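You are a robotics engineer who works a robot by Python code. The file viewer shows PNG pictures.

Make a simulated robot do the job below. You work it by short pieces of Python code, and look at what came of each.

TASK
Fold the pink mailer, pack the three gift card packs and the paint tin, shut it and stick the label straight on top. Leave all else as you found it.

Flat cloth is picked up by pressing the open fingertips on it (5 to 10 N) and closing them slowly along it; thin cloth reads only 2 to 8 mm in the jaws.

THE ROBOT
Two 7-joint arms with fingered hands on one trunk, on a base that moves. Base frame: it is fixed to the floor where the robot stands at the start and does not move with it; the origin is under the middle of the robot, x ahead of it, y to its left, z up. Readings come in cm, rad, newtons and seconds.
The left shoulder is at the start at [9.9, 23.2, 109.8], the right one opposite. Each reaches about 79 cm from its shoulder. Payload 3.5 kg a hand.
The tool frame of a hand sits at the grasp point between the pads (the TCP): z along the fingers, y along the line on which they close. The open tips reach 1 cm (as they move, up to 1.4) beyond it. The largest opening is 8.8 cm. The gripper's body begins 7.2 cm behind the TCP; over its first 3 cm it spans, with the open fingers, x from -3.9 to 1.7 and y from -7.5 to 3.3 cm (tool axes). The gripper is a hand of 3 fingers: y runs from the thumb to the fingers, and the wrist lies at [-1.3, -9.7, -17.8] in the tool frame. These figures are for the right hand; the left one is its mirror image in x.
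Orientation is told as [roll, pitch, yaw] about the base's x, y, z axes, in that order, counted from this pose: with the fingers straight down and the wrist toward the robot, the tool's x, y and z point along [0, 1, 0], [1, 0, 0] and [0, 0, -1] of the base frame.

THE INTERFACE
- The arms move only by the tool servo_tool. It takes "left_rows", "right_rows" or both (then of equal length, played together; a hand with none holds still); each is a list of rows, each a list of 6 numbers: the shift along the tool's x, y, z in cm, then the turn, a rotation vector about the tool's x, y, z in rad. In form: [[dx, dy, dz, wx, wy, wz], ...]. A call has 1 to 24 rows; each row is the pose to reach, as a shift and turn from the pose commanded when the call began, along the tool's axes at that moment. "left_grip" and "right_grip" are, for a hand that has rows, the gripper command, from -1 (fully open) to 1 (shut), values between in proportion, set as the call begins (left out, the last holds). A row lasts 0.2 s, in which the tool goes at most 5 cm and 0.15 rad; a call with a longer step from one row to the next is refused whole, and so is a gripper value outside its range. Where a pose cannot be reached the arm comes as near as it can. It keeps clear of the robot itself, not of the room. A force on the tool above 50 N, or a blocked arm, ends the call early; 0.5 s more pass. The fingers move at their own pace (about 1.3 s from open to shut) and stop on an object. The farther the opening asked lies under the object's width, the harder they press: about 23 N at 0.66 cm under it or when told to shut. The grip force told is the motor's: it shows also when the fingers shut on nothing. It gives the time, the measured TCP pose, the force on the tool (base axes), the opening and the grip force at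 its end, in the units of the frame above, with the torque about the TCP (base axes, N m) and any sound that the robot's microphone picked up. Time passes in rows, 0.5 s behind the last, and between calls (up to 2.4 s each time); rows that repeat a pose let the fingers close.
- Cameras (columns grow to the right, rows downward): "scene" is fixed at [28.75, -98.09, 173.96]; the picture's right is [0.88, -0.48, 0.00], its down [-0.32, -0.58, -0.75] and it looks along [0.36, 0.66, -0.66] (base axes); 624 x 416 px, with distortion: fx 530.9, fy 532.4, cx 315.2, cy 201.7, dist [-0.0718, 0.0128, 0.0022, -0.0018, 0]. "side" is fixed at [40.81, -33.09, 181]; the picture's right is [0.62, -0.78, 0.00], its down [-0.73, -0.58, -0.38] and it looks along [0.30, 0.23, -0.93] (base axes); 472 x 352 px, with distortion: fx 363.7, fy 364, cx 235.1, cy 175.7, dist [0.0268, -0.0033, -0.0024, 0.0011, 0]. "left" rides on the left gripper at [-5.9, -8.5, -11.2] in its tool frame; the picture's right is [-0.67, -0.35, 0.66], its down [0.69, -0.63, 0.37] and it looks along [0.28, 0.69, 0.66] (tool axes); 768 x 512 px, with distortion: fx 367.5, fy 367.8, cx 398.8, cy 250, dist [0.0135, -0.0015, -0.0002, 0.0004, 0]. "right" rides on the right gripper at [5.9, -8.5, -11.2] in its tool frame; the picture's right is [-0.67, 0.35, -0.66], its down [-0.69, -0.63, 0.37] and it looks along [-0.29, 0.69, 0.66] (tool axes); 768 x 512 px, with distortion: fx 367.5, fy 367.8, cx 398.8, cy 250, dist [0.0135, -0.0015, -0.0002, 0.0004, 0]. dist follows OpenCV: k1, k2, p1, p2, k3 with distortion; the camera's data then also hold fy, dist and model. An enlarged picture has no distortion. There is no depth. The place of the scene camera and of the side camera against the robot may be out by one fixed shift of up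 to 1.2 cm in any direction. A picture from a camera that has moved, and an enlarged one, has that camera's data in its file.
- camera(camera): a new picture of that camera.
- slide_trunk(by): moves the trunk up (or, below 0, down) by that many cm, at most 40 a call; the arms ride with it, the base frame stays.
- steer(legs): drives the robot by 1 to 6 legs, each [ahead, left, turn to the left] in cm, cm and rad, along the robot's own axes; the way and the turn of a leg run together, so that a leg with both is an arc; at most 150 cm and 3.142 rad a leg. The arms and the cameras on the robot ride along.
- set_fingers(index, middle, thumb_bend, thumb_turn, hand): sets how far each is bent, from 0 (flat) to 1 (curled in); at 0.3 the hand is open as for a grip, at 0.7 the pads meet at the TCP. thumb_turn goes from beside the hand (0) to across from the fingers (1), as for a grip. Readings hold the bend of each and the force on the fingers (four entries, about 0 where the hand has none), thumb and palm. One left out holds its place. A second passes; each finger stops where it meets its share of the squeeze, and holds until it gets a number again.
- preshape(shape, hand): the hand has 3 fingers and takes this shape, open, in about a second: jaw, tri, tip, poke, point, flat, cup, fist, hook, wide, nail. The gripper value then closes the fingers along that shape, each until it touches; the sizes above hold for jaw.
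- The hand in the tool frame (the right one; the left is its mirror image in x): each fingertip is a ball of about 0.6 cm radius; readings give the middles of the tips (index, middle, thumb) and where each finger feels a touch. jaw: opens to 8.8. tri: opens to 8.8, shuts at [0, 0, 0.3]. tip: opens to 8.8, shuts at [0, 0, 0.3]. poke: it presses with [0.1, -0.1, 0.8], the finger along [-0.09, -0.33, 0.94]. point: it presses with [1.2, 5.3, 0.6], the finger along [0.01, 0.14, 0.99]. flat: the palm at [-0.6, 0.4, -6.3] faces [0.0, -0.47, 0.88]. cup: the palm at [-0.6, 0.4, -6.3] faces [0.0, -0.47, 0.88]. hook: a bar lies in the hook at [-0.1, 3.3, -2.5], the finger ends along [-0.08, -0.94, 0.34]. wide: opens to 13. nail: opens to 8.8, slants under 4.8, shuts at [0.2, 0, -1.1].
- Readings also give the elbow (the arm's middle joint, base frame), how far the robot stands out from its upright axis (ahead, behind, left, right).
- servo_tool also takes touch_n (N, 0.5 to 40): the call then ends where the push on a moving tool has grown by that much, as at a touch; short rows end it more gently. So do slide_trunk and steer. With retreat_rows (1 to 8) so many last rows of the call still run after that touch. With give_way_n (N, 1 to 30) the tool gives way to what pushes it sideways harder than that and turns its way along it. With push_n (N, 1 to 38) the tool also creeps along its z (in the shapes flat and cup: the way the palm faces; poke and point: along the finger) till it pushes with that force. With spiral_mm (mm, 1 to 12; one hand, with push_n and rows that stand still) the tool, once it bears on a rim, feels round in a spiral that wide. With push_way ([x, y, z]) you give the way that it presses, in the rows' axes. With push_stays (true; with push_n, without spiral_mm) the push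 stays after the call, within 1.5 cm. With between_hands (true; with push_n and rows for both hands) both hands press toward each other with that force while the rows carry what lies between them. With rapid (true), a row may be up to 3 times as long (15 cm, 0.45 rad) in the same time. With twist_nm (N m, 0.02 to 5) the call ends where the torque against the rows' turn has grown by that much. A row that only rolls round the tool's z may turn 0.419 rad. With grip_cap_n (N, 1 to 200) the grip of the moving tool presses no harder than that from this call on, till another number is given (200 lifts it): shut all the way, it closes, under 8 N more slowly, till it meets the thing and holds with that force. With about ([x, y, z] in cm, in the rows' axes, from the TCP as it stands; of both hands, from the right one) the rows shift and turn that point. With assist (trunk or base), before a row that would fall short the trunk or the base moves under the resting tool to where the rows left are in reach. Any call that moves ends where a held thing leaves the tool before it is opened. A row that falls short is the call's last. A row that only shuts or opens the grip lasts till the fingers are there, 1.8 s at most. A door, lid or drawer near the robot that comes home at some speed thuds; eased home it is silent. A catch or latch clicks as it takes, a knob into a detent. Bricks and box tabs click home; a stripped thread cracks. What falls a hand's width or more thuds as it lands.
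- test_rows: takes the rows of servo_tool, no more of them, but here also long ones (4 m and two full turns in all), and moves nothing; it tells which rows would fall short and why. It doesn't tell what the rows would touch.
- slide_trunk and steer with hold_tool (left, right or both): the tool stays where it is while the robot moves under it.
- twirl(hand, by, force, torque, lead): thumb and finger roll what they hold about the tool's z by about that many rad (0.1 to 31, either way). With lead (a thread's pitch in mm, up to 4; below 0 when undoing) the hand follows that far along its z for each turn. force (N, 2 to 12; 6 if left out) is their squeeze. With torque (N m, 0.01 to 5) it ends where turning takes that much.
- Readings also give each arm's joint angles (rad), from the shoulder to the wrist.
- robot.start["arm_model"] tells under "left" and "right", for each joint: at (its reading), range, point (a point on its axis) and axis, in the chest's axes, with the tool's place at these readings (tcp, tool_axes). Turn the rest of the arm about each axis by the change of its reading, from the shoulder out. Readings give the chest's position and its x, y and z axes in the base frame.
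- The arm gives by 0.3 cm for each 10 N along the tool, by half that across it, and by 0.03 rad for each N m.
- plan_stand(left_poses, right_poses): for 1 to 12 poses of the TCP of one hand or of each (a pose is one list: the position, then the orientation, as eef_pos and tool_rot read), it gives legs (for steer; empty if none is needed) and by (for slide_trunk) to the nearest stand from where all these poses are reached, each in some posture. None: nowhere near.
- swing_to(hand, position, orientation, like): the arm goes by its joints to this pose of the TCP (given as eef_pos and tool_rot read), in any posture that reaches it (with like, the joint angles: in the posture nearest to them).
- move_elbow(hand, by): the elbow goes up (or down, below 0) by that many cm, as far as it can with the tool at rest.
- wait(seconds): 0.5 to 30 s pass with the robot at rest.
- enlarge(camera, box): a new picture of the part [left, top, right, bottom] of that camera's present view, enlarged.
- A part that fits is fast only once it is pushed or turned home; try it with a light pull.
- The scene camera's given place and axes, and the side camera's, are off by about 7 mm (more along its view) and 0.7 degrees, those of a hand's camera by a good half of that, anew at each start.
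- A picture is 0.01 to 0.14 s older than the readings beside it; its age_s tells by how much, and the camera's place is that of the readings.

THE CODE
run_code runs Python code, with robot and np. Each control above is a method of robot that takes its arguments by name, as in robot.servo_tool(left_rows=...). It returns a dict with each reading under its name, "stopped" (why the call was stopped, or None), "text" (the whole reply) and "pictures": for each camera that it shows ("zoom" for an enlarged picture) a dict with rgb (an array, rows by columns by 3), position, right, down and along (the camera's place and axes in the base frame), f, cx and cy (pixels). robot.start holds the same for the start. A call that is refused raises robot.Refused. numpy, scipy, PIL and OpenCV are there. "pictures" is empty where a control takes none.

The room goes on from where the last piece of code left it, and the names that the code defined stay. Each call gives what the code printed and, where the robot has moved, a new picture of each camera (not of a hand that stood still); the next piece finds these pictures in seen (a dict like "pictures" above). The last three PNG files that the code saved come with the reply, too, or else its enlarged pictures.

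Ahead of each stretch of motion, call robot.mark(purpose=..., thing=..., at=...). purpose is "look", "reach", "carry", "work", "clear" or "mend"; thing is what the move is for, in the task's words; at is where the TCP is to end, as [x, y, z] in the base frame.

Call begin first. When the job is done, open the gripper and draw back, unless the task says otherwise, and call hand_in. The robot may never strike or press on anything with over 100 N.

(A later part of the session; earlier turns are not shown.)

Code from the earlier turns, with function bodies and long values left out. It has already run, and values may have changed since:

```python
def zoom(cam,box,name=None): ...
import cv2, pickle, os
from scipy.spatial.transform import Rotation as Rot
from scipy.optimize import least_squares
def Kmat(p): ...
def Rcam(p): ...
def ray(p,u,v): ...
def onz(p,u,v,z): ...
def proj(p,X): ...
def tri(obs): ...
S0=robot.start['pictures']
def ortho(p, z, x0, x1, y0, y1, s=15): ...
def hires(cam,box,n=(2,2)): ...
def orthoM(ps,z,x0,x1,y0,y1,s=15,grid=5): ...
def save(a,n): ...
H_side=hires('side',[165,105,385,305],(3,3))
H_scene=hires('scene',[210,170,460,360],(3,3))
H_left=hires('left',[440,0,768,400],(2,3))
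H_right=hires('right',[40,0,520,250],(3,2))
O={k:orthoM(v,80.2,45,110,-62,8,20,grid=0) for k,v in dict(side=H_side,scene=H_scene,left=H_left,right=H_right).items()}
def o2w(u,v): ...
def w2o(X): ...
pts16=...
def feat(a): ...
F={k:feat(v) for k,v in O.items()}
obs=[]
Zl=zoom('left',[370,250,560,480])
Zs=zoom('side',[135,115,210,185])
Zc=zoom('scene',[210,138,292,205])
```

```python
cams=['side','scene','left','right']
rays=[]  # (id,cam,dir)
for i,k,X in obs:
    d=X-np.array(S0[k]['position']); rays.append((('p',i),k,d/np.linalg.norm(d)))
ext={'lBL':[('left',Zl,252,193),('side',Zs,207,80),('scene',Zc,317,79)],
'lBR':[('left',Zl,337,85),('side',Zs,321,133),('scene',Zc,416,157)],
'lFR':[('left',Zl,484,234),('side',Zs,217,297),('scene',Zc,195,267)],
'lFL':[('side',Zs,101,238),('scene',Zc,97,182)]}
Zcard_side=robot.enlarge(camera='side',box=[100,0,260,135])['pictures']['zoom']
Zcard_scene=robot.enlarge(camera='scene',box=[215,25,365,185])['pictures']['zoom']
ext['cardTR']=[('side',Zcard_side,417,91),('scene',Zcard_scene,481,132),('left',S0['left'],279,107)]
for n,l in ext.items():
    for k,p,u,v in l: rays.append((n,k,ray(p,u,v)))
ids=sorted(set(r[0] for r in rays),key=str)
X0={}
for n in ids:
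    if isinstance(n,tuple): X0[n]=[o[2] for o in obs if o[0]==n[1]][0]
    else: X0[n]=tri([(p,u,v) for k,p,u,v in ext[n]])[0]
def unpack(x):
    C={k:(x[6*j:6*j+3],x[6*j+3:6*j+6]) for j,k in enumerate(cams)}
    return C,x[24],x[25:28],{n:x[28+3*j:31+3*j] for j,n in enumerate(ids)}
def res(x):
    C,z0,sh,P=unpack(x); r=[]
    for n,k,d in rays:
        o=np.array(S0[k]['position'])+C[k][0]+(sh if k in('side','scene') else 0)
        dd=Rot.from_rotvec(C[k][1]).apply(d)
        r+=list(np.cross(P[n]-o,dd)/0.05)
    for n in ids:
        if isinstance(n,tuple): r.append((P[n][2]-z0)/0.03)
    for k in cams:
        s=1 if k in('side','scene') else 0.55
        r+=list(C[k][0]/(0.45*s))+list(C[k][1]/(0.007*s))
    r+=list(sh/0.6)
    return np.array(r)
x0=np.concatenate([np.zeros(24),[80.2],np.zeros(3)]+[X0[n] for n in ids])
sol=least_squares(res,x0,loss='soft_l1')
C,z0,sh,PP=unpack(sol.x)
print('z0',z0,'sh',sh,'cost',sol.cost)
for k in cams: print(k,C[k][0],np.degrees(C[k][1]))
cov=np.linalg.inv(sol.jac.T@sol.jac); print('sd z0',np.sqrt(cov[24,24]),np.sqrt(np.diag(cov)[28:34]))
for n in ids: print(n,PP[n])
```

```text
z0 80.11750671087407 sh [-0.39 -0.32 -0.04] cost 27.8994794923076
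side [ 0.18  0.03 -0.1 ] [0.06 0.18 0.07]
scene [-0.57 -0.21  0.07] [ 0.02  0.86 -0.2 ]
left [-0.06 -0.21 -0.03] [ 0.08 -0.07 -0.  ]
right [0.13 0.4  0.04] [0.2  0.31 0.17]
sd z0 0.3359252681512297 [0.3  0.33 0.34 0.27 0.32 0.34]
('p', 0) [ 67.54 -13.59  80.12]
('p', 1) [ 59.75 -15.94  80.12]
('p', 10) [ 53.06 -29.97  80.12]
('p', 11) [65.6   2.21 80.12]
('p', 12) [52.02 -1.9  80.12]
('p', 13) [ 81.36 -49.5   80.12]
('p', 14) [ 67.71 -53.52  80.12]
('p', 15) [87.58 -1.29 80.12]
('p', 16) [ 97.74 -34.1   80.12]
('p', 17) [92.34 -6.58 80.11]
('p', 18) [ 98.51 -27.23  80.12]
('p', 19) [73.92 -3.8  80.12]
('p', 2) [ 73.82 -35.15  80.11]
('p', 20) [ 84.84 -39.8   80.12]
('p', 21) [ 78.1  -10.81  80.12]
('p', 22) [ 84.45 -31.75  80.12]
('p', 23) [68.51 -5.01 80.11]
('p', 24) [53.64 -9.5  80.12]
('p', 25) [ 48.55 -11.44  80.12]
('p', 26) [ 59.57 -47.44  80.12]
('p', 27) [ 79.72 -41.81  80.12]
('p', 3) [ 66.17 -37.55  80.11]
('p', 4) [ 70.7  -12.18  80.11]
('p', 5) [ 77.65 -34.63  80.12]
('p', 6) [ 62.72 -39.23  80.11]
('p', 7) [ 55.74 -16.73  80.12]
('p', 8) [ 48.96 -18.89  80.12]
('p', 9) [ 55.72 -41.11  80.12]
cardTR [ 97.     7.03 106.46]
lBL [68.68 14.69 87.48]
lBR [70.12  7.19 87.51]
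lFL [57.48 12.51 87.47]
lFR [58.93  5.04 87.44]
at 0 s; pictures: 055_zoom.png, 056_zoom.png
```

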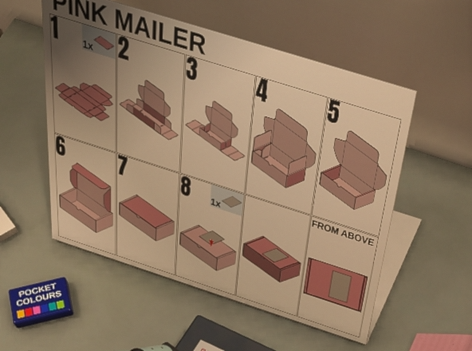

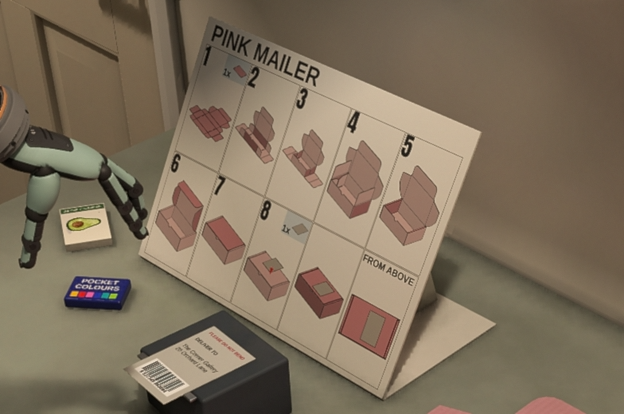

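```python
CORR={}
for k in cams:
    dp=C[k][0]+(sh if k in('side','scene') else 0); R0=Rcam(S0[k])
    CORR[k]=(R0@dp, R0@C[k][1])   # in camera axes
def fix(p,k):
    q=dict(p); R0=Rcam(p); dp,w=CORR[k]
    q['position']=np.array(p['position'])+R0.T@dp
    R=Rot.from_rotvec(R0.T@w)
    for a in('right','down','along'): q[a]=R.apply(np.array(p[a]))
    q['cam']=k
    return q
def Z(cam,box): return fix(zoom(cam,box),cam)
def CAM(cam): return fix(robot.camera(camera=cam)['pictures'][cam],cam)
class Fr:
    def __init__(s,x,y,th,z=80.0): s.o=np.array([x,y,z]); s.th=th; s.R=Rot.from_euler('z',th).as_matrix()
    def w(s,p): return np.array(p,float)@s.R.T+s.o
    def l(s,p): return (np.array(p,float)-s.o)@s.R
B=Fr(66.82,-25.56,np.radians(16.5)); B0=Fr(66.82,-25.56,np.radians(16.5))
def orthoB(ps,z,a0,a1,b0,b1,s=15,grid=5,F=None):
    F=F or B
    xs=np.arange(a1,a0,-1/s); ys=np.arange(b1,b0,-1/s)
    Y,X=np.meshgrid(ys,xs)
    P=F.w(np.stack([X.ravel(),Y.ravel(),np.full(X.size,z)],1))
    out=np.zeros(X.shape+(3,),np.uint8); best=np.full(X.shape,0.)
    for p in ps:
        uv=proj(p,P).reshape(X.shape+(2,)).astype(np.float32)
        H,W=p['rgb'].shape[:2]
        m=np.minimum(np.minimum(uv[...,0],W-1-uv[...,0]),np.minimum(uv[...,1],H-1-uv[...,1]))
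        front=(((P-np.array(p['position']))@np.array(p['along']))>0).reshape(X.shape)
        im=cv2.remap(p['rgb'],uv[...,0],uv[...,1],cv2.INTER_CUBIC)
        k=(m>best)&front; out[k]=im[k]; best[k]=m[k]
    if grid:
        for x in np.arange(np.ceil(a0/grid)*grid,a1,grid):
            v=int(round((a1-x)*s)); cv2.putText(out,f'{x:g}',(2,v+4),0,0.4,(255,255,0),1)
            for y in np.arange(np.ceil(b0/grid)*grid,b1,grid):
                u=int(round((b1-y)*s)); cv2.drawMarker(out,(u,v),(0,255,255),cv2.MARKER_CROSS,5,1)
        for y in np.arange(np.ceil(b0/grid)*grid,b1,grid):
            u=int(round((b1-y)*s)); cv2.putText(out,f'{y:g}',(u-10,12),0,0.4,(255,255,0),1)
    return out
Hs=[fix(p,'side') for p in H_side]
save(orthoB(Hs,0.15,-17,39,-30,30,20),'b_side.png')
save(orthoB([fix(S0['side'],'side')],0,-40,60,-80,75,8,grid=10),'b_all.png')
save(orthoB([fix(S0['scene'],'scene')],0,-40,60,-80,75,8,grid=10),'b_all2.png')
for n in ids: print(n,B.l(PP[n]))
```

```text
('p', 0) [ 4.09 11.28  0.12]
('p', 1) [-4.05 11.23  0.12]
('p', 10) [-14.44  -0.32   0.12]
('p', 11) [ 6.72 26.97  0.12]
('p', 12) [-7.47 26.89  0.12]
('p', 13) [  7.14 -27.08   0.12]
('p', 14) [ -7.09 -27.06   0.12]
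('p', 15) [26.79 17.37  0.12]
('p', 16) [ 27.22 -16.97   0.12]
('p', 17) [29.86 10.95  0.11]
('p', 18) [ 29.91 -10.6    0.12]
('p', 19) [12.98 18.85  0.12]
('p', 2) [  3.99 -11.18   0.11]
('p', 20) [ 13.24 -18.78   0.12]
('p', 21) [15.01 10.94  0.12]
('p', 22) [ 15.14 -10.94   0.12]
('p', 23) [ 7.45 19.23  0.11]
('p', 24) [-8.08 19.15  0.12]
('p', 25) [-13.51  18.73   0.12]
('p', 26) [-13.16 -18.92   0.12]
('p', 27) [  7.75 -19.25   0.12]
('p', 3) [ -4.03 -11.31   0.11]
('p', 4) [ 7.52 11.72  0.11]
('p', 5) [  7.81 -11.77   0.12]
('p', 6) [ -7.81 -11.94   0.11]
('p', 7) [-8.12 11.61  0.12]
('p', 8) [-15.23  11.47   0.12]
('p', 9) [-15.06 -11.76   0.12]
cardTR [38.19 22.68 26.46]
lBL [13.21 38.06  7.48]
lBR [12.47 30.47  7.51]
lFL [ 1.86 39.16  7.47]
lFR [ 1.13 31.59  7.44]
at 0 s; pictures: b_side.png, b_all.png, b_all2.png
```

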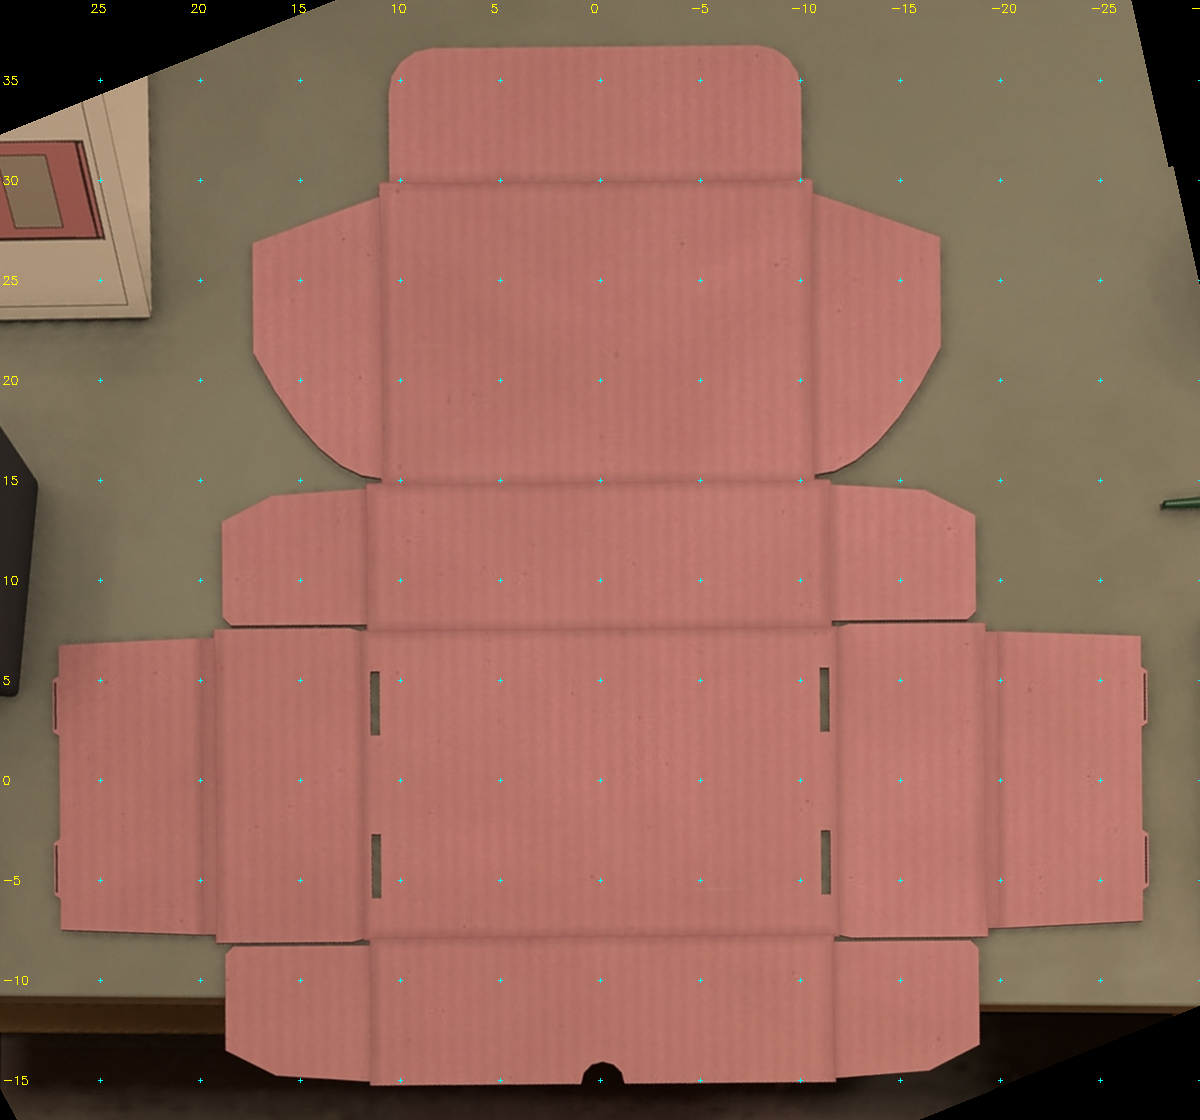

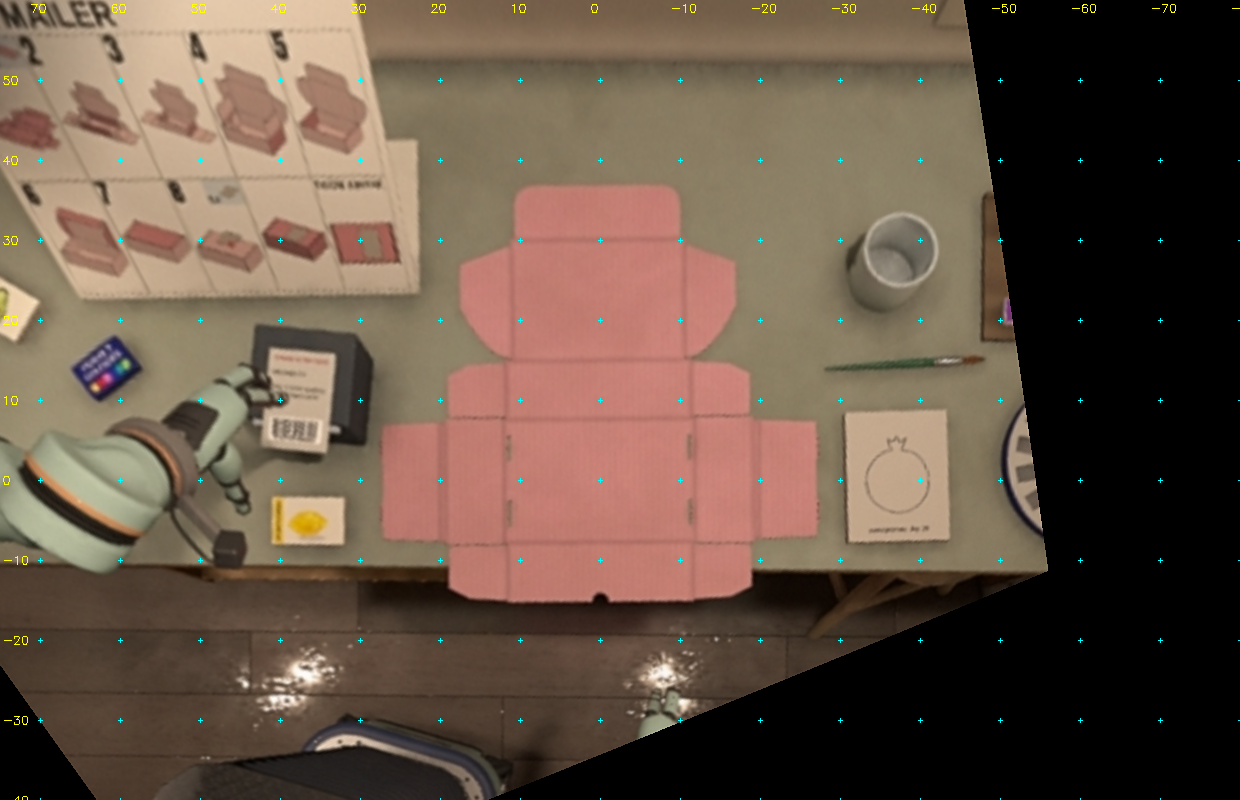

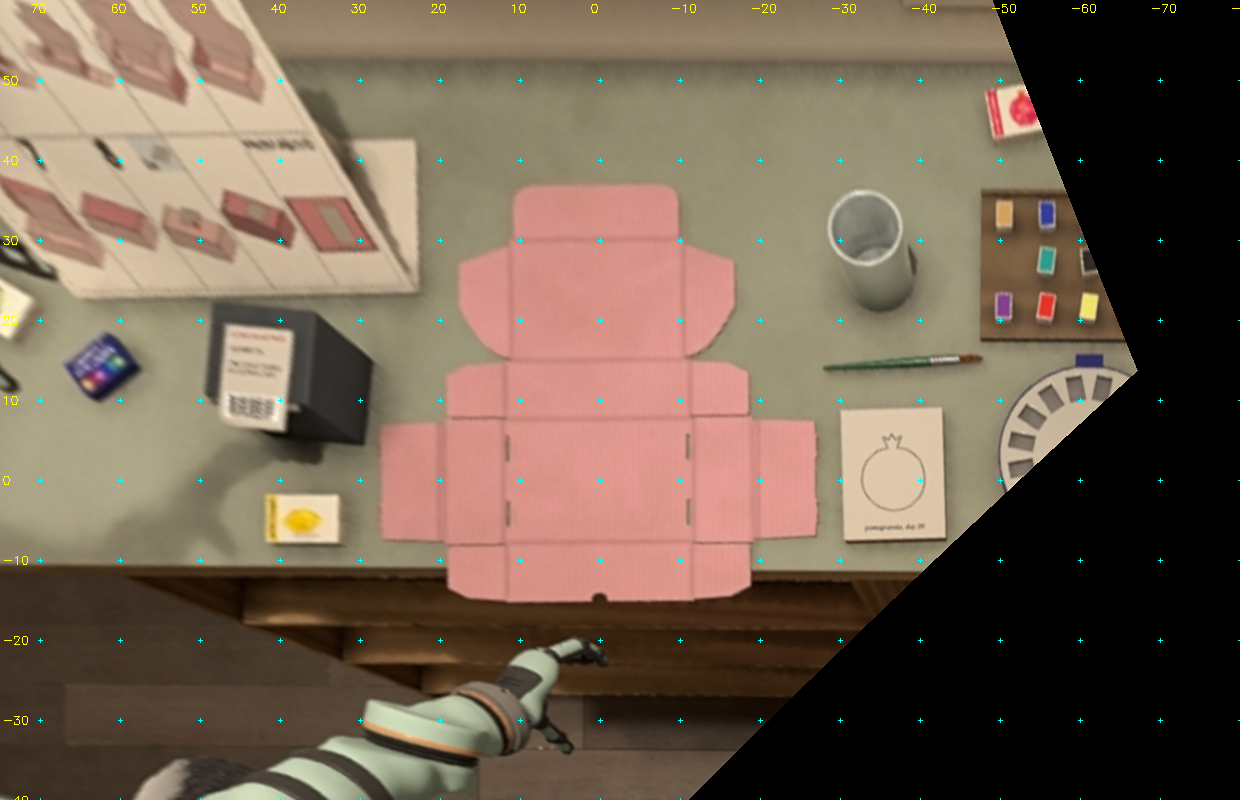

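```python
import time
B=Fr(*B0.w([-0.1,0,0])[:2],np.radians(16.95))
T=Fr(*B0.w([-11.0,0,0])[:2],np.radians(16.1))  # bench edge frame
save(orthoB([fix(S0['side'],'side')],-80,-90,50,-90,90,6,grid=10,F=T),'f1.png')
save(orthoB([fix(S0['right'],'right')],-80,-90,50,-90,90,6,grid=10,F=T),'f2.png')
Zh=Z('scene',[125,25,240,135])
R00=np.array([[0,1,0],[1,0,0],[0,0,-1.]]).T
def Rtool(rpy): return Rot.from_euler('xyz',rpy).as_matrix()@R00
st=robot.start
Rl=Rtool(st['left_tool_rot']); pl=np.array(st['left_eef_pos'])
def on_tool_x(p,u,v,x,R,o):
    r=ray(p,u,v); c=(np.array(p['position'])-o)@R; d=r@R; return c+d*(x-c[0])/d[0]
for n,(u,v,x) in dict(iMCP=(415,250,-0.9),iPIP=(447,303,-0.8),iDIP=(460,328,-0.7),itip=(469,339,-0.6),mPIP=(460,275,1),mtip=(468,312,0.86),tb=(328,250,0),tM=(318,315,0),tI=(308,360,0),ttip=(303,380,0),fl=(270,185,1.3),cam=(212,252,-5.9),wr=(165,100,1.3)).items():
    print(n,on_tool_x(Zh,u,v,x,Rl,pl))
print(proj(Zh,[pl+Rl@np.array(t) for t in st['left_fingertips']]))
print(T.l([0.38,-0.24,80]))
```

```text
iMCP [-0.9   2.72 -6.74]
iPIP [-0.8   4.16 -2.72]
iDIP [-0.7   4.75 -0.75]
itip [-0.6   5.24  0.23]
mPIP [ 1.    5.75 -3.24]
mtip [ 0.86  5.87 -0.7 ]
tb [ 0.   -2.05 -7.66]
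tM [ 0.   -3.36 -3.77]
tI [ 0.   -4.47 -1.04]
ttip [ 0.   -5.    0.18]
fl [  1.3   -4.25 -11.72]
cam [ -5.9   -9.4  -12.55]
wr [  1.3   -8.73 -17.84]
[[463.02 340.11]
 [456.48 330.3 ]
 [302.32 379.3 ]]
[-45.81  42.83   0.  ]
at 0 s; pictures: f1.png, f2.png
```

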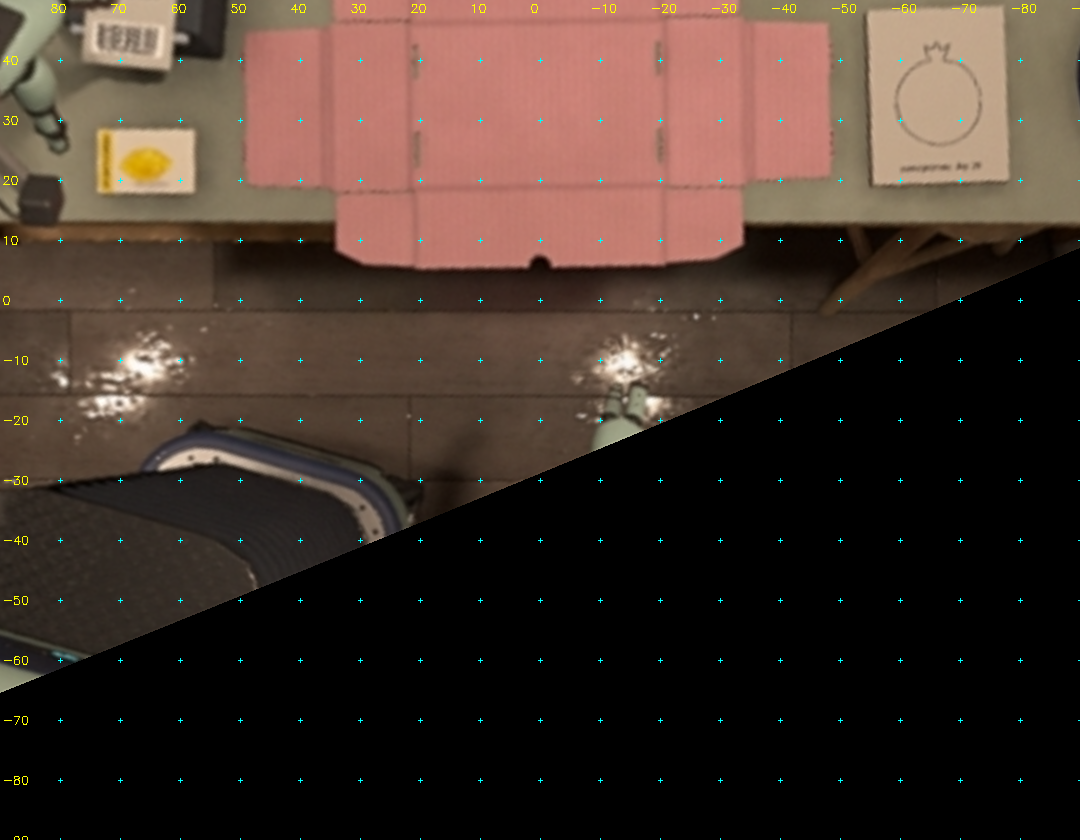

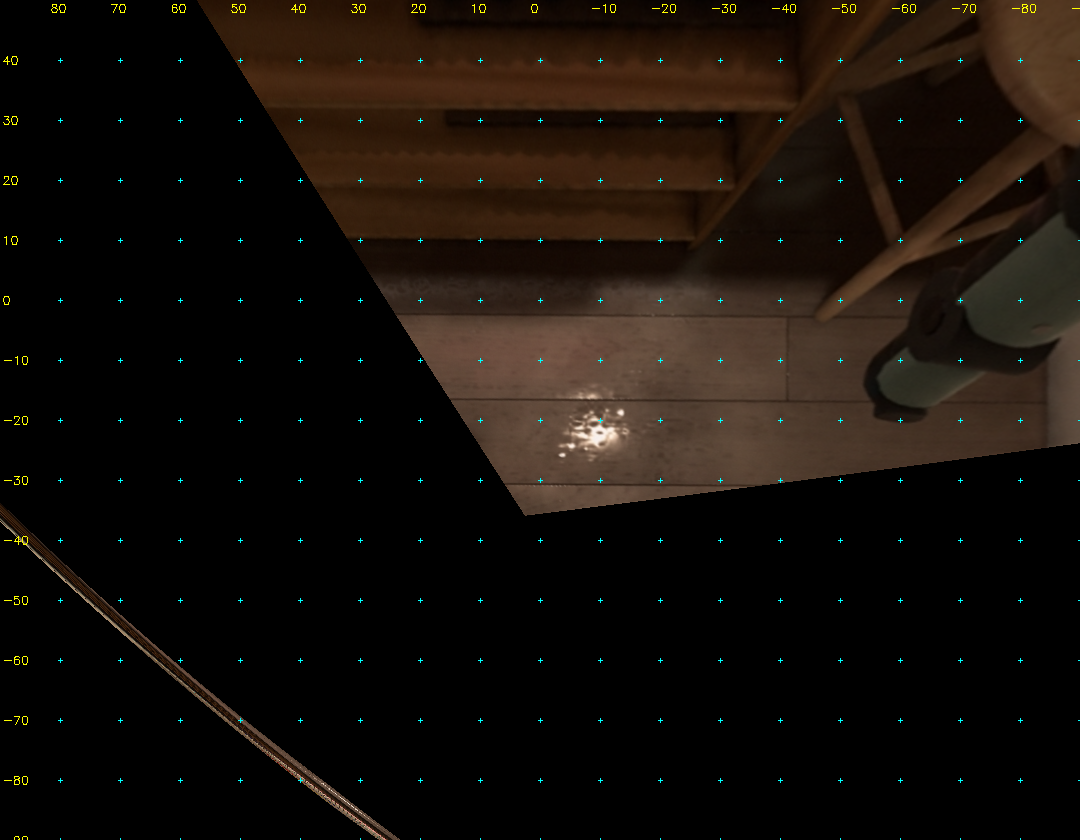

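```python
AM=robot.start['arm_model']
def fk(h,q):
    m=AM[h]; R=np.eye(3); t=np.zeros(3); pts=[];axs=[]
    for i in range(7):
        p=np.array(m['point'][i]); ax=np.array(m['axis'][i]); ax/=np.linalg.norm(ax)
        pts.append(R@p+t); axs.append(R@ax)
        Ri=Rot.from_rotvec(ax*(q[i]-m['at'][i])).as_matrix()
        t=t+R@(p-Ri@p); R=R@Ri
    return R@np.array(m['tcp'])+t, R@np.array(m['tool_axes']).T, np.array(pts), np.array(axs)
def ik(h,p,R,q0,n=80):
    q=np.array(q0,float); rg=np.array(AM[h]['range'])
    for it in range(n):
        pp,RR,pts,axs=fk(h,q)
        e=np.r_[(p-pp)/20,Rot.from_matrix(R@RR.T).as_rotvec()]
        if np.linalg.norm(e)<2e-3: break
        J=np.vstack([np.cross(axs,pp-pts).T/20,axs.T])
        W=np.ones(7)
        for k in range(2):
            Jw=J*W; dq=W*(Jw.T@np.linalg.solve(Jw@Jw.T+0.003*np.eye(6),e))
            bad=((q+dq<rg[:,0]+0.03)&(dq<0))|((q+dq>rg[:,1]-0.03)&(dq>0))
            if not bad.any(): break
            W[bad]=0.05
        dq*=min(1,0.3/np.abs(dq).max()); q=np.clip(q+dq,rg[:,0]+0.02,rg[:,1]-0.02)
    return q,np.linalg.norm(e)
def RB(yaw=0,pitch=0,roll=0,F=None):
    F=F or B
    return F.R@Rot.from_euler('xyz',[roll,pitch,yaw],degrees=True).as_matrix()@R00
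def rpy(R): return Rot.from_matrix(R@R00.T).as_euler('xyz')
def pose6(p,R): return [float(x) for x in np.r_[p,rpy(R)]]
cp0=np.array(st['chest position']); cR0=np.array(st['chest axes']).T
def virt(d,b,p,R):
    # pose as it would be for a robot standing at box (-d,b), mapped onto the present robot
    S=Fr(*B.w([-d,b,0])[:2],B.th,0); N=Fr(0.38,-0.24,-0.002,0)
    return N.w(S.l(p)), N.R@S.R.T@R
keyL=[([-14.5,6,0.5],(0,-55,0)),([-5,6,4.5],(0,30,0)),([0,6,16],(0,40,0)),([0,4,0.9],(-60,0,0)),([-5,11,3],(-90,0,0)),([-22,17,0],(-20,-20,0))]
keyR=[([0,-6,0.9],(60,0,0)),([7,-19,3],(90,-5,0)),([-5,-11,3],(90,0,0)),([-22,-17,0],(20,-20,0))]
for d in (48,54,60):
    L=[pose6(*virt(d,0,B.w(p),RB(*a))) for p,a in keyL]; Rr=[pose6(*virt(d,0,B.w(p),RB(*a))) for p,a in keyR]
    r=robot.plan_stand(left_poses=L,right_poses=Rr); print(d,r['text'])
```

```text
48 legs: [[0.0, -7.5, 0.0]]
by: 10.0
54 legs: [[7.5, -7.5, 0.0], [0.0, 0.0, 0.262]]
by: 10.0
60 legs: [[15.0, -7.5, 0.0], [0.0, 0.0, 0.262]]
by: 10.0
at 0 s; pictures: scene, side
```

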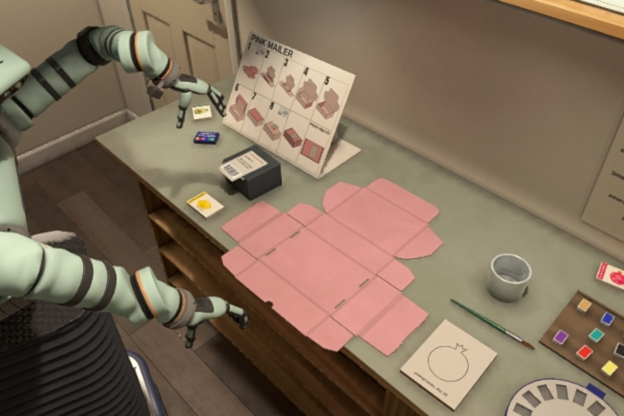

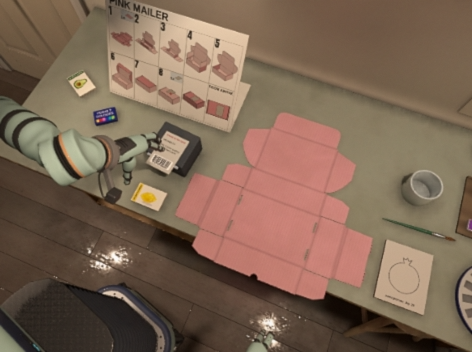

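```python
rng=np.random.default_rng(0)
def margin(h,q):
    rg=np.array(AM[h]['range']); return np.minimum(q-rg[:,0],rg[:,1]-q).min()
def tochest(p,R,cp,cR): return cR.T@(p-cp), cR.T@R
def sols(h,p,R,cp,cR,n=25):
    pc,Rc=tochest(p,R,cp,cR); rg=np.array(AM[h]['range']); out=[]
    for i in range(n):
        q,e=ik(h,pc,Rc,rng.uniform(rg[:,0],rg[:,1]))
        if e<5e-3: out.append(q)
    return out
t0=time.time()
for d,up in ((48,10),(54,10)):
  print('--',d,up)
  for h,keys in (('left',keyL),('right',keyR)):
    for p,a in keys:
        pw,Rw=virt(d,0,B.w(p),RB(*a)); s=sols(h,pw,Rw,cp0+[0,0,up],cR0,16)
        txt=''
        for sg in (1,-1):
            ss=[q for q in s if q[5]*sg>0]
            if ss:
                q=max(ss,key=lambda q:margin(h,q)); el=cR0@fk(h,q)[2][3]+cp0+[0,0,up]
                txt+=f' | {q} m{margin(h,q):.2f} el{el.round()}'
        print(h,p,a,len(s),txt)
print(time.time()-t0)
```

```text
-- 48 10
left [-14.5, 6, 0.5] (0, -55, 0) 3  | [-0.6  -0.25 -0.51  1.86 -0.07  0.53 -0.63] m0.15 el[-11.  14.  95.] | [-0.11  0.31 -1.    1.88 -1.48 -1.19  2.07] m0.63 el[-1. 31. 89.]
left [-5, 6, 4.5] (0, 30, 0) 5  | [ 0.59 -0.26 -0.13  1.79  1.64  2.79  2.15] m0.07 el[20. 14. 91.] | [ 1.7   0.72 -1.76  1.83  1.67 -1.26  1.9 ] m0.68 el[ 39.  32. 119.]
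left [0, 6, 16] (0, 40, 0) 4  | [ 1.61  0.72 -1.27  1.57 -2.18  1.88 -2.57] m0.43 el[ 39.  32. 117.] | [ 2.28  0.58 -2.27  1.56  2.65 -1.02  1.15] m0.21 el[ 37.  24. 133.]
left [0, 4, 0.9] (-60, 0, 0) 11  | [ 1.64  0.77 -1.93  1.77 -2.51  0.4  -2.32] m0.36 el[ 38.  34. 117.] | [ 1.7   0.75 -2.02  1.77  0.71 -0.35  1.18] m0.55 el[ 39.  33. 118.]
left [-5, 11, 3] (-90, 0, 0) 12  | [ 0.78  0.84 -0.77  1.86 -2.13  1.31  2.06] m0.65 el[ 26.  42. 101.] | [ 0.58  0.54 -0.4   1.85  1.7  -1.77 -0.28] m0.66 el[22. 37. 94.]
left [-22, 17, 0] (-20, -20, 0) 8  | [-0.78 -0.27 -0.1   2.44 -2.68  0.95  1.83] m0.08 el[-14.  14.  98.] | [-0.37  0.84 -0.68  2.46 -0.39 -0.8   1.17] m0.05 el[ -5.  45. 100.]
right [0, -6, 0.9] (60, 0, 0) 7  | [ 1.9   0.67 -2.33  1.79  2.83  0.26 -1.07] m0.03 el[ 39. -30. 123.] | [ 1.45  0.89 -1.7   1.8   1.05 -0.52  0.69] m0.71 el[ 36. -38. 114.]
right [7, -19, 3] (90, -5, 0) 13  | [ 1.2   0.97 -1.23  1.25 -1.26  1.12  1.44] m1.22 el[ 32. -42. 110.] | [ 0.87  0.7  -0.47  1.24  2.04 -1.63 -0.78] m0.82 el[ 29. -39. 101.]
right [-5, -11, 3] (90, 0, 0) 8  | [ 1.62  1.04 -1.93  1.88 -1.2   0.39  2.16] m0.63 el[ 35. -41. 119.] | [ 0.57  0.55 -0.39  1.86  1.71 -1.78 -0.28] m0.66 el[ 22. -37.  94.]
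right [-22, -17, 0] (20, -20, 0) 8  | [ 1.22  0.84 -2.49  2.46  1.61  2.19 -1.74] m0.05 el[ 32. -41. 106.] | [-0.77 -0.31 -0.06  2.44  1.01 -1.   -0.84] m0.08 el[-14. -13.  98.]
-- 54 10
left [-14.5, 6, 0.5] (0, -55, 0) 8  | [-0.22  0.02 -0.65  1.81  0.91  0.7  -1.47] m0.43 el[-3. 23. 89.] | [ 0.47  0.49 -1.4   1.83 -0.74 -1.81  2.31] m0.68 el[17. 35. 90.]
left [-5, 6, 4.5] (0, 30, 0) 12  | [ 1.31  0.63 -1.2   1.57 -2.56  1.73 -2.48] m0.30 el[ 37.  32. 108.] | [ 1.25  0.6  -1.1   1.57  1.62 -1.82  1.74] m0.94 el[ 36.  32. 106.]
left [0, 6, 16] (0, 40, 0) 4  | [ 2.06  0.57 -2.02  1.23 -1.32  1.34 -2.7 ] m0.30 el[ 39.  25. 127.] | [ 1.4   0.45 -0.78  1.22  2.03 -2.36  1.77] m0.51 el[ 39.  27. 110.]
left [0, 4, 0.9] (-60, 0, 0) 9  | [ 1.78  0.64 -2.12  1.5  -1.86  0.13 -2.68] m0.32 el[ 40.  29. 119.] | [ 1.43  0.74 -1.59  1.51  1.43 -0.55  0.29] m0.97 el[ 37.  34. 112.]
left [-5, 11, 3] (-90, 0, 0) 10  | [ 1.37  0.96 -1.51  1.62 -1.39  0.77  2.  ] m0.90 el[ 34.  40. 113.] | [ 0.68  0.31 -0.19  1.59  1.67 -2.01 -0.36] m0.72 el[25. 30. 93.]
left [-22, 17, 0] (-20, -20, 0) 8  | [-0.1   0.9  -0.73  2.4   2.46  0.93 -2.37] m0.11 el[ 3. 47. 98.] | [-0.48  0.03 -0.17  2.38  0.62 -0.89 -0.25] m0.14 el[-10.  24.  93.]
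right [0, -6, 0.9] (60, 0, 0) 10  | [ 1.83  0.66 -2.24  1.53 -2.42  0.02 -2.02] m0.32 el[ 39. -30. 121.] | [ 0.68  0.07 -0.1   1.51  1.08 -1.72 -0.17] m0.47 el[ 24. -23.  91.]
right [7, -19, 3] (90, -5, 0) 11  | [ 1.39  0.76 -1.49  0.78 -0.99  1.26  1.14] m0.75 el[ 37. -35. 111.] | [ 1.06  0.44 -0.13  0.77  1.81 -1.87 -0.91] m0.73 el[ 34. -31. 102.]
right [-5, -11, 3] (90, 0, 0) 11  | [ 0.93  0.8  -0.82  1.61 -1.99  1.3   1.92] m0.87 el[ 29. -40. 103.] | [ 0.68  0.37 -0.23  1.6   1.69 -1.96 -0.37] m0.77 el[ 25. -32.  93.]
right [-22, -17, 0] (20, -20, 0) 4  | [-0.47  0.13 -0.2   2.38  0.55 -0.85 -0.13] m0.13 el[-10. -27.  93.]
3.9514195919036865
at 0 s; pictures: none, as the robot has not moved
```

```python
cur=dict(robot.start); cmd={}
def meas(h): return np.array(cur[h+'_eef_pos'],float),Rtool(cur[h+'_tool_rot'])
def upd(r,reset=('left','right')):
    for k,v in r.items():
        if k!='pictures': cur[k]=v
    for h in reset: cmd[h]=meas(h)
    return r
upd(robot.start)
def eul(R,F=None):
    F=F or B; e=Rot.from_matrix(F.R.T@R@R00.T).as_euler('xyz',degrees=True); return e[::-1]
def show(hs=('left','right')):
    print('t',cur['t'],'stopped:',cur.get('stopped'), [ (k,cur[k]) for k in cur if 'sound' in k or 'heard' in k])
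    for h in hs:
        p,R=meas(h); tips=B.l(p+np.array(cur[h+'_fingertips'])@R.T)
        print(h,'tcp',B.l(p),'ypr',eul(R).round(1),'F',np.array(cur[h+'_force'])@B.R,'open',cur[h+'_opening'],'gf',cur[h+'_grasp_force'],'ff',cur[h+'_finger forces'])
        print('   tips',tips[0],tips[1],tips[2],'q',np.array(cur[h+'_joint angles']),'el',B.l(cur[h+'_elbow']).round())
def leg_to(x,y,th):
    x0,y0,t0=cur['robot x, y, heading']; d=Rot.from_euler('z',-t0).apply([x-x0,y-y0,0])[:2]; w=th-t0
    V=np.eye(2) if abs(w)<1e-4 else np.array([[np.sin(w),-(1-np.cos(w))],[1-np.cos(w),np.sin(w)]])/w
    return [float(v) for v in np.r_[np.linalg.solve(V,d),w]]
tg=B.w([-53,0,0]); leg=leg_to(tg[0],tg[1],B.th); print(leg)
robot.mark(purpose='reach',thing='pink mailer',at=[float(v) for v in B.w([0,0,30])])
upd(robot.slide_trunk(by=10)); print(cur['text'])
upd(robot.steer(legs=[leg])); print(cur['text']); show()
```

```text
[9.540489046474995, -42.808847508585885, 0.2978333082130388]
t: 1.8
left_eef_pos: [52.93, 1.11, 120.26]
left_tool_rot: [0.001, 0.002, 0.001]
left_force: [-0.6, 0.5, -0.4]
left_wrist_torque: [0.0, 0.02, -0.01]
left_opening: 8.8
left_grasp_force: 0.0
left_shape: jaw
left_bend: [0.3, 0.3, 0.3, 0.97]
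left_finger forces: [0.1, 0.0, 0.0, 0.1, 0.0, 0.0]
left_fingertips: [[-0.59, 4.86, 0.19], [0.86, 4.98, 0.32], [0.01, -5.03, 0.12]]
left_joint angles: [2.066, 0.749, -1.375, 1.569, 1.963, -1.744, 1.831]
left_elbow: [32.05, 29.11, 135.17]
right_eef_pos: [37.97, -39.6, 102.08]
right_tool_rot: [-0.001, 0.001, 0.002]
right_force: [0.5, -0.1, -0.1]
right_wrist_torque: [-0.01, 0.0, 0.02]
right_opening: 8.77
right_grasp_force: 0.0
right_shape: jaw
right_bend: [0.3, 0.3, 0.3, 0.97]
right_finger forces: [0.1, 0.1, 0.1, 0.0, 0.0, 0.0]
right_fingertips: [[0.48, 4.92, 0.17], [-0.93, 5.04, 0.27], [-0.05, -4.97, 0.11]]
right_joint angles: [0.08, 2.409, -0.454, 2.304, 1.175, -0.276, 1.311]
right_elbow: [7.49, -45.22, 139.8]
trunk travel left (down, up): [-26.4, 19.0]
robot x, y, heading: [0.38, -0.24, -0.002]
stands out: [59.3, 23.0, 34.9, 52.5]
chest position: [0.21, -0.14, 118.81]
chest axes: [[0.9949, 0.0002, -0.1006], [0.0, 1.0, 0.0018], [0.1006, -0.0018, 0.9949]]
t: 5.0
left_eef_pos: [65.67, -23.35, 120.35]
left_tool_rot: [0.002, -0.002, 0.304]
left_force: [0.3, -0.8, -0.2]
left_wrist_torque: [-0.02, 0.02, -0.01]
left_opening: 8.8
left_grasp_force: 0.1
left_shape: jaw
left_bend: [0.3, 0.3, 0.3, 0.97]
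left_finger forces: [0.0, 0.0, 0.0, 0.0, 0.0, 0.0]
left_fingertips: [[-0.59, 4.86, 0.19], [0.86, 4.98, 0.32], [0.01, -5.03, 0.12]]
left_joint angles: [2.068, 0.752, -1.375, 1.574, 1.963, -1.745, 1.833]
left_elbow: [37.72, -2.91, 135.17]
right_eef_pos: [63.8, -66.86, 102.24]
right_tool_rot: [0.001, -0.001, 0.303]
right_force: [0.7, -0.2, -0.6]
right_wrist_torque: [0.03, -0.02, 0.02]
right_opening: 8.77
right_grasp_force: 0.1
right_shape: jaw
right_bend: [0.3, 0.3, 0.3, 0.97]
right_finger forces: [0.0, 0.1, 0.1, 0.0, 0.0, 0.0]
right_fingertips: [[0.48, 4.92, 0.17], [-0.93, 5.04, 0.27], [-0.05, -4.97, 0.11]]
right_joint angles: [0.087, 2.412, -0.459, 2.307, 1.173, -0.274, 1.311]
right_elbow: [36.34, -81.17, 139.93]
trunk travel left (down, up): [-26.4, 19.1]
robot x, y, heading: [15.59, -40.63, 0.299]
stands out: [59.2, 25.1, 35.0, 52.5]
chest position: [16.14, -40.48, 118.76]
chest axes: [[0.9497, 0.2966, -0.1004], [-0.2979, 0.9546, 0.0018], [0.0963, 0.0282, 0.9949]]
t 5.0 stopped: None []
left tcp [-0.36  2.45 40.35] ypr [ 0.5 -0.1  0.1] F [ 0.05 -0.85 -0.2 ] open 8.8 gf 0.1 ff [0.0, 0.0, 0.0, 0.0, 0.0, 0.0]
   tips [ 4.51  1.9  40.17] [ 4.62  3.35 40.04] [-5.39  2.42 40.22] q [ 2.07  0.75 -1.38  1.57  1.96 -1.75  1.83] el [-21.  30.  55.]
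right tcp [-14.83 -38.63  22.24] ypr [ 0.4 -0.1  0.1] F [ 0.61 -0.4  -0.6 ] open 8.77 gf 0.1 ff [0.0, 0.1, 0.1, 0.0, 0.0, 0.0]
   tips [ -9.91 -38.11  22.08] [ -9.78 -39.52  21.97] [-19.8  -38.71  22.12] q [ 0.09  2.41 -0.46  2.31  1.17 -0.27  1.31] el [-45. -44.  60.]
at 5 s; pictures: scene, right, left, side
```

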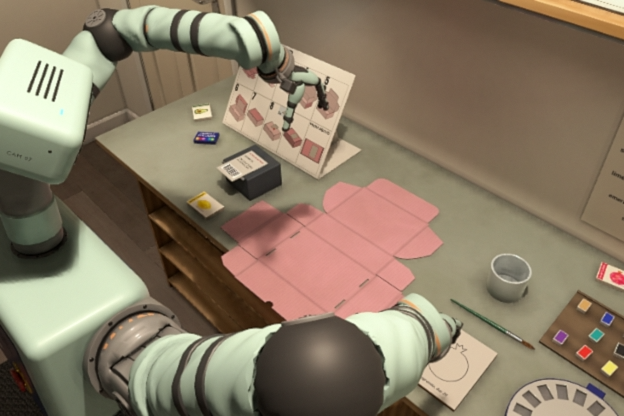

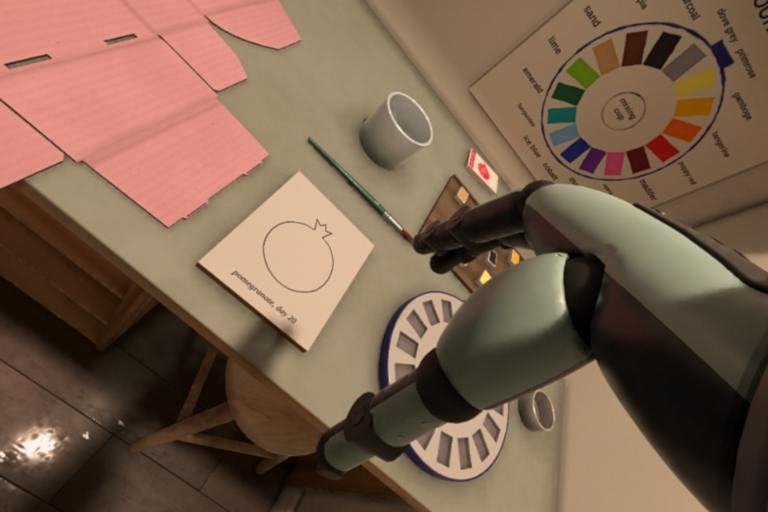

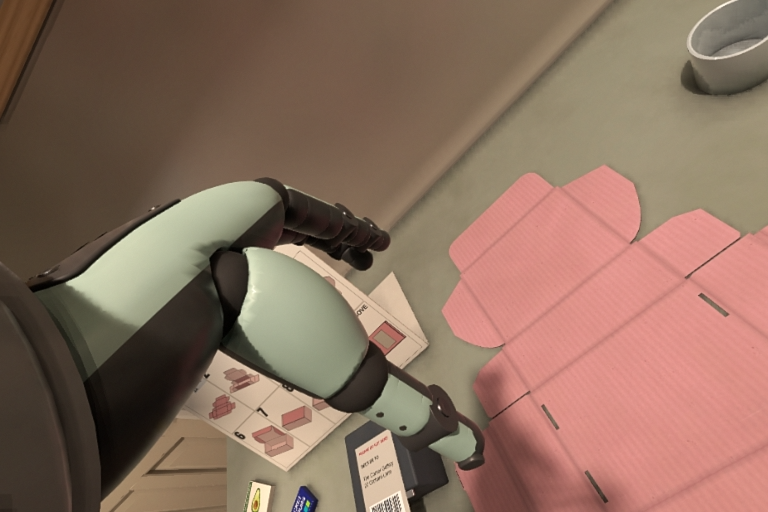

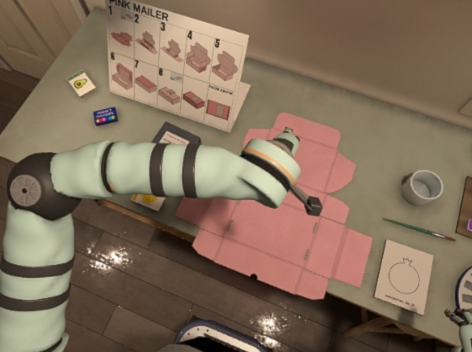

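```python
from scipy.spatial.transform import Slerp
# mailer model: angles in degrees
def Rax(ax,deg): return Rot.from_rotvec(np.array(ax,float)*np.radians(deg)).as_matrix()
def mailer(A,F=None):
    F=F or B; g=lambda k:A.get(k,0); P={}
    def add(n,poly,chain):
        X=np.array([[x,y,0.1] for x,y in poly],float)
        for (o,ax,d) in chain[::-1]:
            o=np.array([o[0],o[1],0.1]); X=(X-o)@Rax(ax,d).T+o
        P[n]=F.w(X)
    add('base',[(-7.7,-11.9),(-7.7,11.9),(7.7,11.9),(7.7,-11.9)],[])
    cf=[((-7.7,0),(0,1,0),g('f'))]; cb=[((7.7,0),(0,-1,0),g('b'))]; cl=cb+[((15,0),(0,-1,0),g('lid'))]
    add('f',[(-7.7,-11.6),(-7.7,11.6),(-15.05,11.6),(-15.05,-11.6)],cf)
    add('b',[(7.7,-11.6),(7.7,11.6),(15,11.6),(15,-11.6)],cb)
    add('lid',[(15,-10.8),(15,10.8),(30.05,10.8),(30.05,-10.8)],cl)
    add('t',[(30.05,-10.3),(30.05,10.3),(35,10.3),(36.3,9.7),(36.8,8.3),(36.8,-8.3),(36.3,-9.7),(35,-10.3)],cl+[((30.05,0),(0,-1,0),g('t'))])
    for s,n in((1,'L'),(-1,'R')):
        m=lambda l:[(x,s*y) for x,y in l]
        add('fe'+n,m([(-8,11.6),(-8,18.45),(-8.4,18.85),(-13.25,18.85),(-14.5,16.4),(-14.85,11.6)]),cf+[((0,s*11.6),(s,0,0),g('fe'+n))])
        add('be'+n,m([(8,11.6),(8,18.45),(8.4,18.85),(13.25,18.85),(14.5,16.4),(14.85,11.6)]),cb+[((0,s*11.6),(s,0,0),g('be'+n))])
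        add('lf'+n,m([(15.2,10.8),(15.45,12),(16,13.1),(16.9,14.1),(18.8,15.6),(21.6,17.2),(27.1,17.2),(29.35,10.8)]),cl+[((0,s*10.8),(s,0,0),g('lf'+n))])
        c1=[((0,s*11.9),(s,0,0),g('s'+n))]; c2=c1+[((0,s*19.25),(s,0,0),g('i'+n)/2)]; c3=c2+[((0,s*19.95),(s,0,0),g('i'+n)/2)]
        add('s'+n,m([(-7.8,11.9),(7.8,11.9),(7.8,19.25),(-7.8,19.25)]),c1)
        add('st'+n,m([(-7.45,19.25),(7.45,19.25),(7.4,19.95),(-7.4,19.95)]),c2)
        add('i'+n,m([(-7.4,19.95),(7.4,19.95),(7.12,27.05),(-7.12,27.05)]),c3)
        for j,a in enumerate((-4.05,4.05)): add(f'slot{j}'+n,m([(a-1.6,11),(a+1.6,11),(a+1.6,11.5),(a-1.6,11.5)]),[])
    return P
def overlay(p,P,col=(0,255,255),names=None):
    im=p['rgb'].copy()
    for n,X in P.items():
        if names and n not in names: continue
        XX=np.concatenate([np.linspace(X[i],X[(i+1)%len(X)],12) for i in range(len(X))])
        dep=(XX-p['position'])@p['along']; uv=proj(p,XX)
        for i in range(len(XX)-1):
            if dep[i]>1 and dep[i+1]>1 and np.abs(uv[i:i+2]).max()<3000:
                cv2.line(im,tuple(np.round(uv[i]*16).astype(int).tolist()),tuple(np.round(uv[i+1]*16).astype(int).tolist()),col,1,cv2.LINE_AA,4)
    return im
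save(overlay(fix(seen['left'],'left'),mailer({})),'a.png')
save(overlay(fix(seen['right'],'right'),mailer({})),'b.png')

def dense(start,wps,n=20):
    ps=[start[0]];Rs=[start[1]]
    for p,R in wps:
        sl=Slerp([0,1],Rot.from_matrix([Rs[-1],R])); p0=ps[-1]
        for t in np.linspace(0,1,n+1)[1:]: ps.append(p0+(p-p0)*t); Rs.append(sl(t).as_matrix())
    return np.array(ps),Rot.from_matrix(np.array(Rs))
def plan(start,wps,v=4.0,w=0.14,smooth=0,N=None,ease=True):
    ps,Rs=dense(start,wps)
    for _ in range(smooth):
        ps[1:-1]=(ps[:-2]+2*ps[1:-1]+ps[2:])/4
    ds=np.maximum(np.linalg.norm(np.diff(ps,axis=0),axis=1)/v,(Rs[:-1].inv()*Rs[1:]).magnitude()/w)+1e-6
    s=np.r_[0,np.cumsum(ds)]; n=max(1,int(np.ceil(s[-1]+(1.0 if ease and s[-1]>2 else 0))))
    if N: n=max(n,N)
    steps=np.ones(n)
    if ease and s[-1]>2 and n>2: steps[0]=0.55; steps[-1]=0.45
    ts=np.clip(np.cumsum(steps)/steps.sum()*s[-1],0,s[-1]); sl=Slerp(s,Rs)
    return [(np.array([np.interp(t,s,ps[:,k]) for k in range(3)]),sl(t).as_matrix()) for t in ts]
def torows(base,poses):
    p0,R0=base
    return [[float(x) for x in np.r_[R0.T@(p-p0),Rot.from_matrix(R0.T@R).as_rotvec()]] for p,R in poses]
def mkplans(left,right,v,w,smooth,ease=True):
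    W={h:x for h,x in(('left',left),('right',right)) if x}
    n=max(len(plan(cmd[h],x,v,w,smooth,ease=ease)) for h,x in W.items())
    return {h:plan(cmd[h],x,v,w,smooth,N=n,ease=ease) for h,x in W.items()},n
def test(left=None,right=None,v=4,w=0.14,smooth=0):
    PL,n=mkplans(left,right,v,w,smooth); idx=np.unique(np.round(np.linspace(0,n-1,min(n,24))).astype(int))
    r=robot.test_rows(**{h+'_rows':torows(cmd[h],[pl[i] for i in idx]) for h,pl in PL.items()}); print(n,'rows;',r['text']); return PL
def run(PL,hold=0,lg=None,rg=None,**kw):
    PL={h:pl+[pl[-1]]*hold for h,pl in PL.items()}; n=len(list(PL.values())[0]); k=int(np.ceil(n/24)); m=int(np.ceil(n/k))
    for i in range(0,n,m):
        a={h+'_rows':torows(cmd[h],pl[i:i+m]) for h,pl in PL.items()}
        if i==0:
            if lg is not None: a['left_grip']=float(lg)
            if rg is not None: a['right_grip']=float(rg)
        r=robot.servo_tool(**a,**kw); upd(r,reset=())
        short=False
        for h,pl in PL.items():
            tgt=pl[i:i+m][-1]; e=np.linalg.norm(meas(h)[0]-tgt[0]); er=Rot.from_matrix(meas(h)[1].T@tgt[1]).magnitude()
            if r['stopped'] or e>1.2 or er>0.1 or 'push_n' in kw or 'give_way_n' in kw: cmd[h]=meas(h); short=short or bool(r['stopped']) or ((e>1.2 or er>0.1) and 'push_n' not in kw)
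            else: cmd[h]=tgt
        extra=[l for l in r['text'].split('\n') if not l.startswith(('left_','right_','t:','trunk travel','robot x','stands out','chest '))]
        if extra: print('>>',extra)
        if short: print('SHORT/STOP',r['stopped']); break
    return r
def go(left=None,right=None,v=4.0,w=0.14,smooth=0,hold=0,ease=True,**kw):
    PL,n=mkplans(left,right,v,w,smooth,ease); return run(PL,hold=hold,**kw)
def P(pos,yaw=0,pitch=0,roll=0,pt=(0,0,0),F=None):
    F=F or B; R=RB(yaw,pitch,roll,F); return (F.w(pos)-R@np.array(pt,float),R)
def grip(op): return float(np.clip(1-2*op/8.8,-1,1))
def mark(purpose,thing,pose): robot.mark(purpose=purpose,thing=thing,at=[float(x) for x in (pose[0] if isinstance(pose,tuple) else pose)])
```

```text
at 5 s; pictures: a.png, b.png
```

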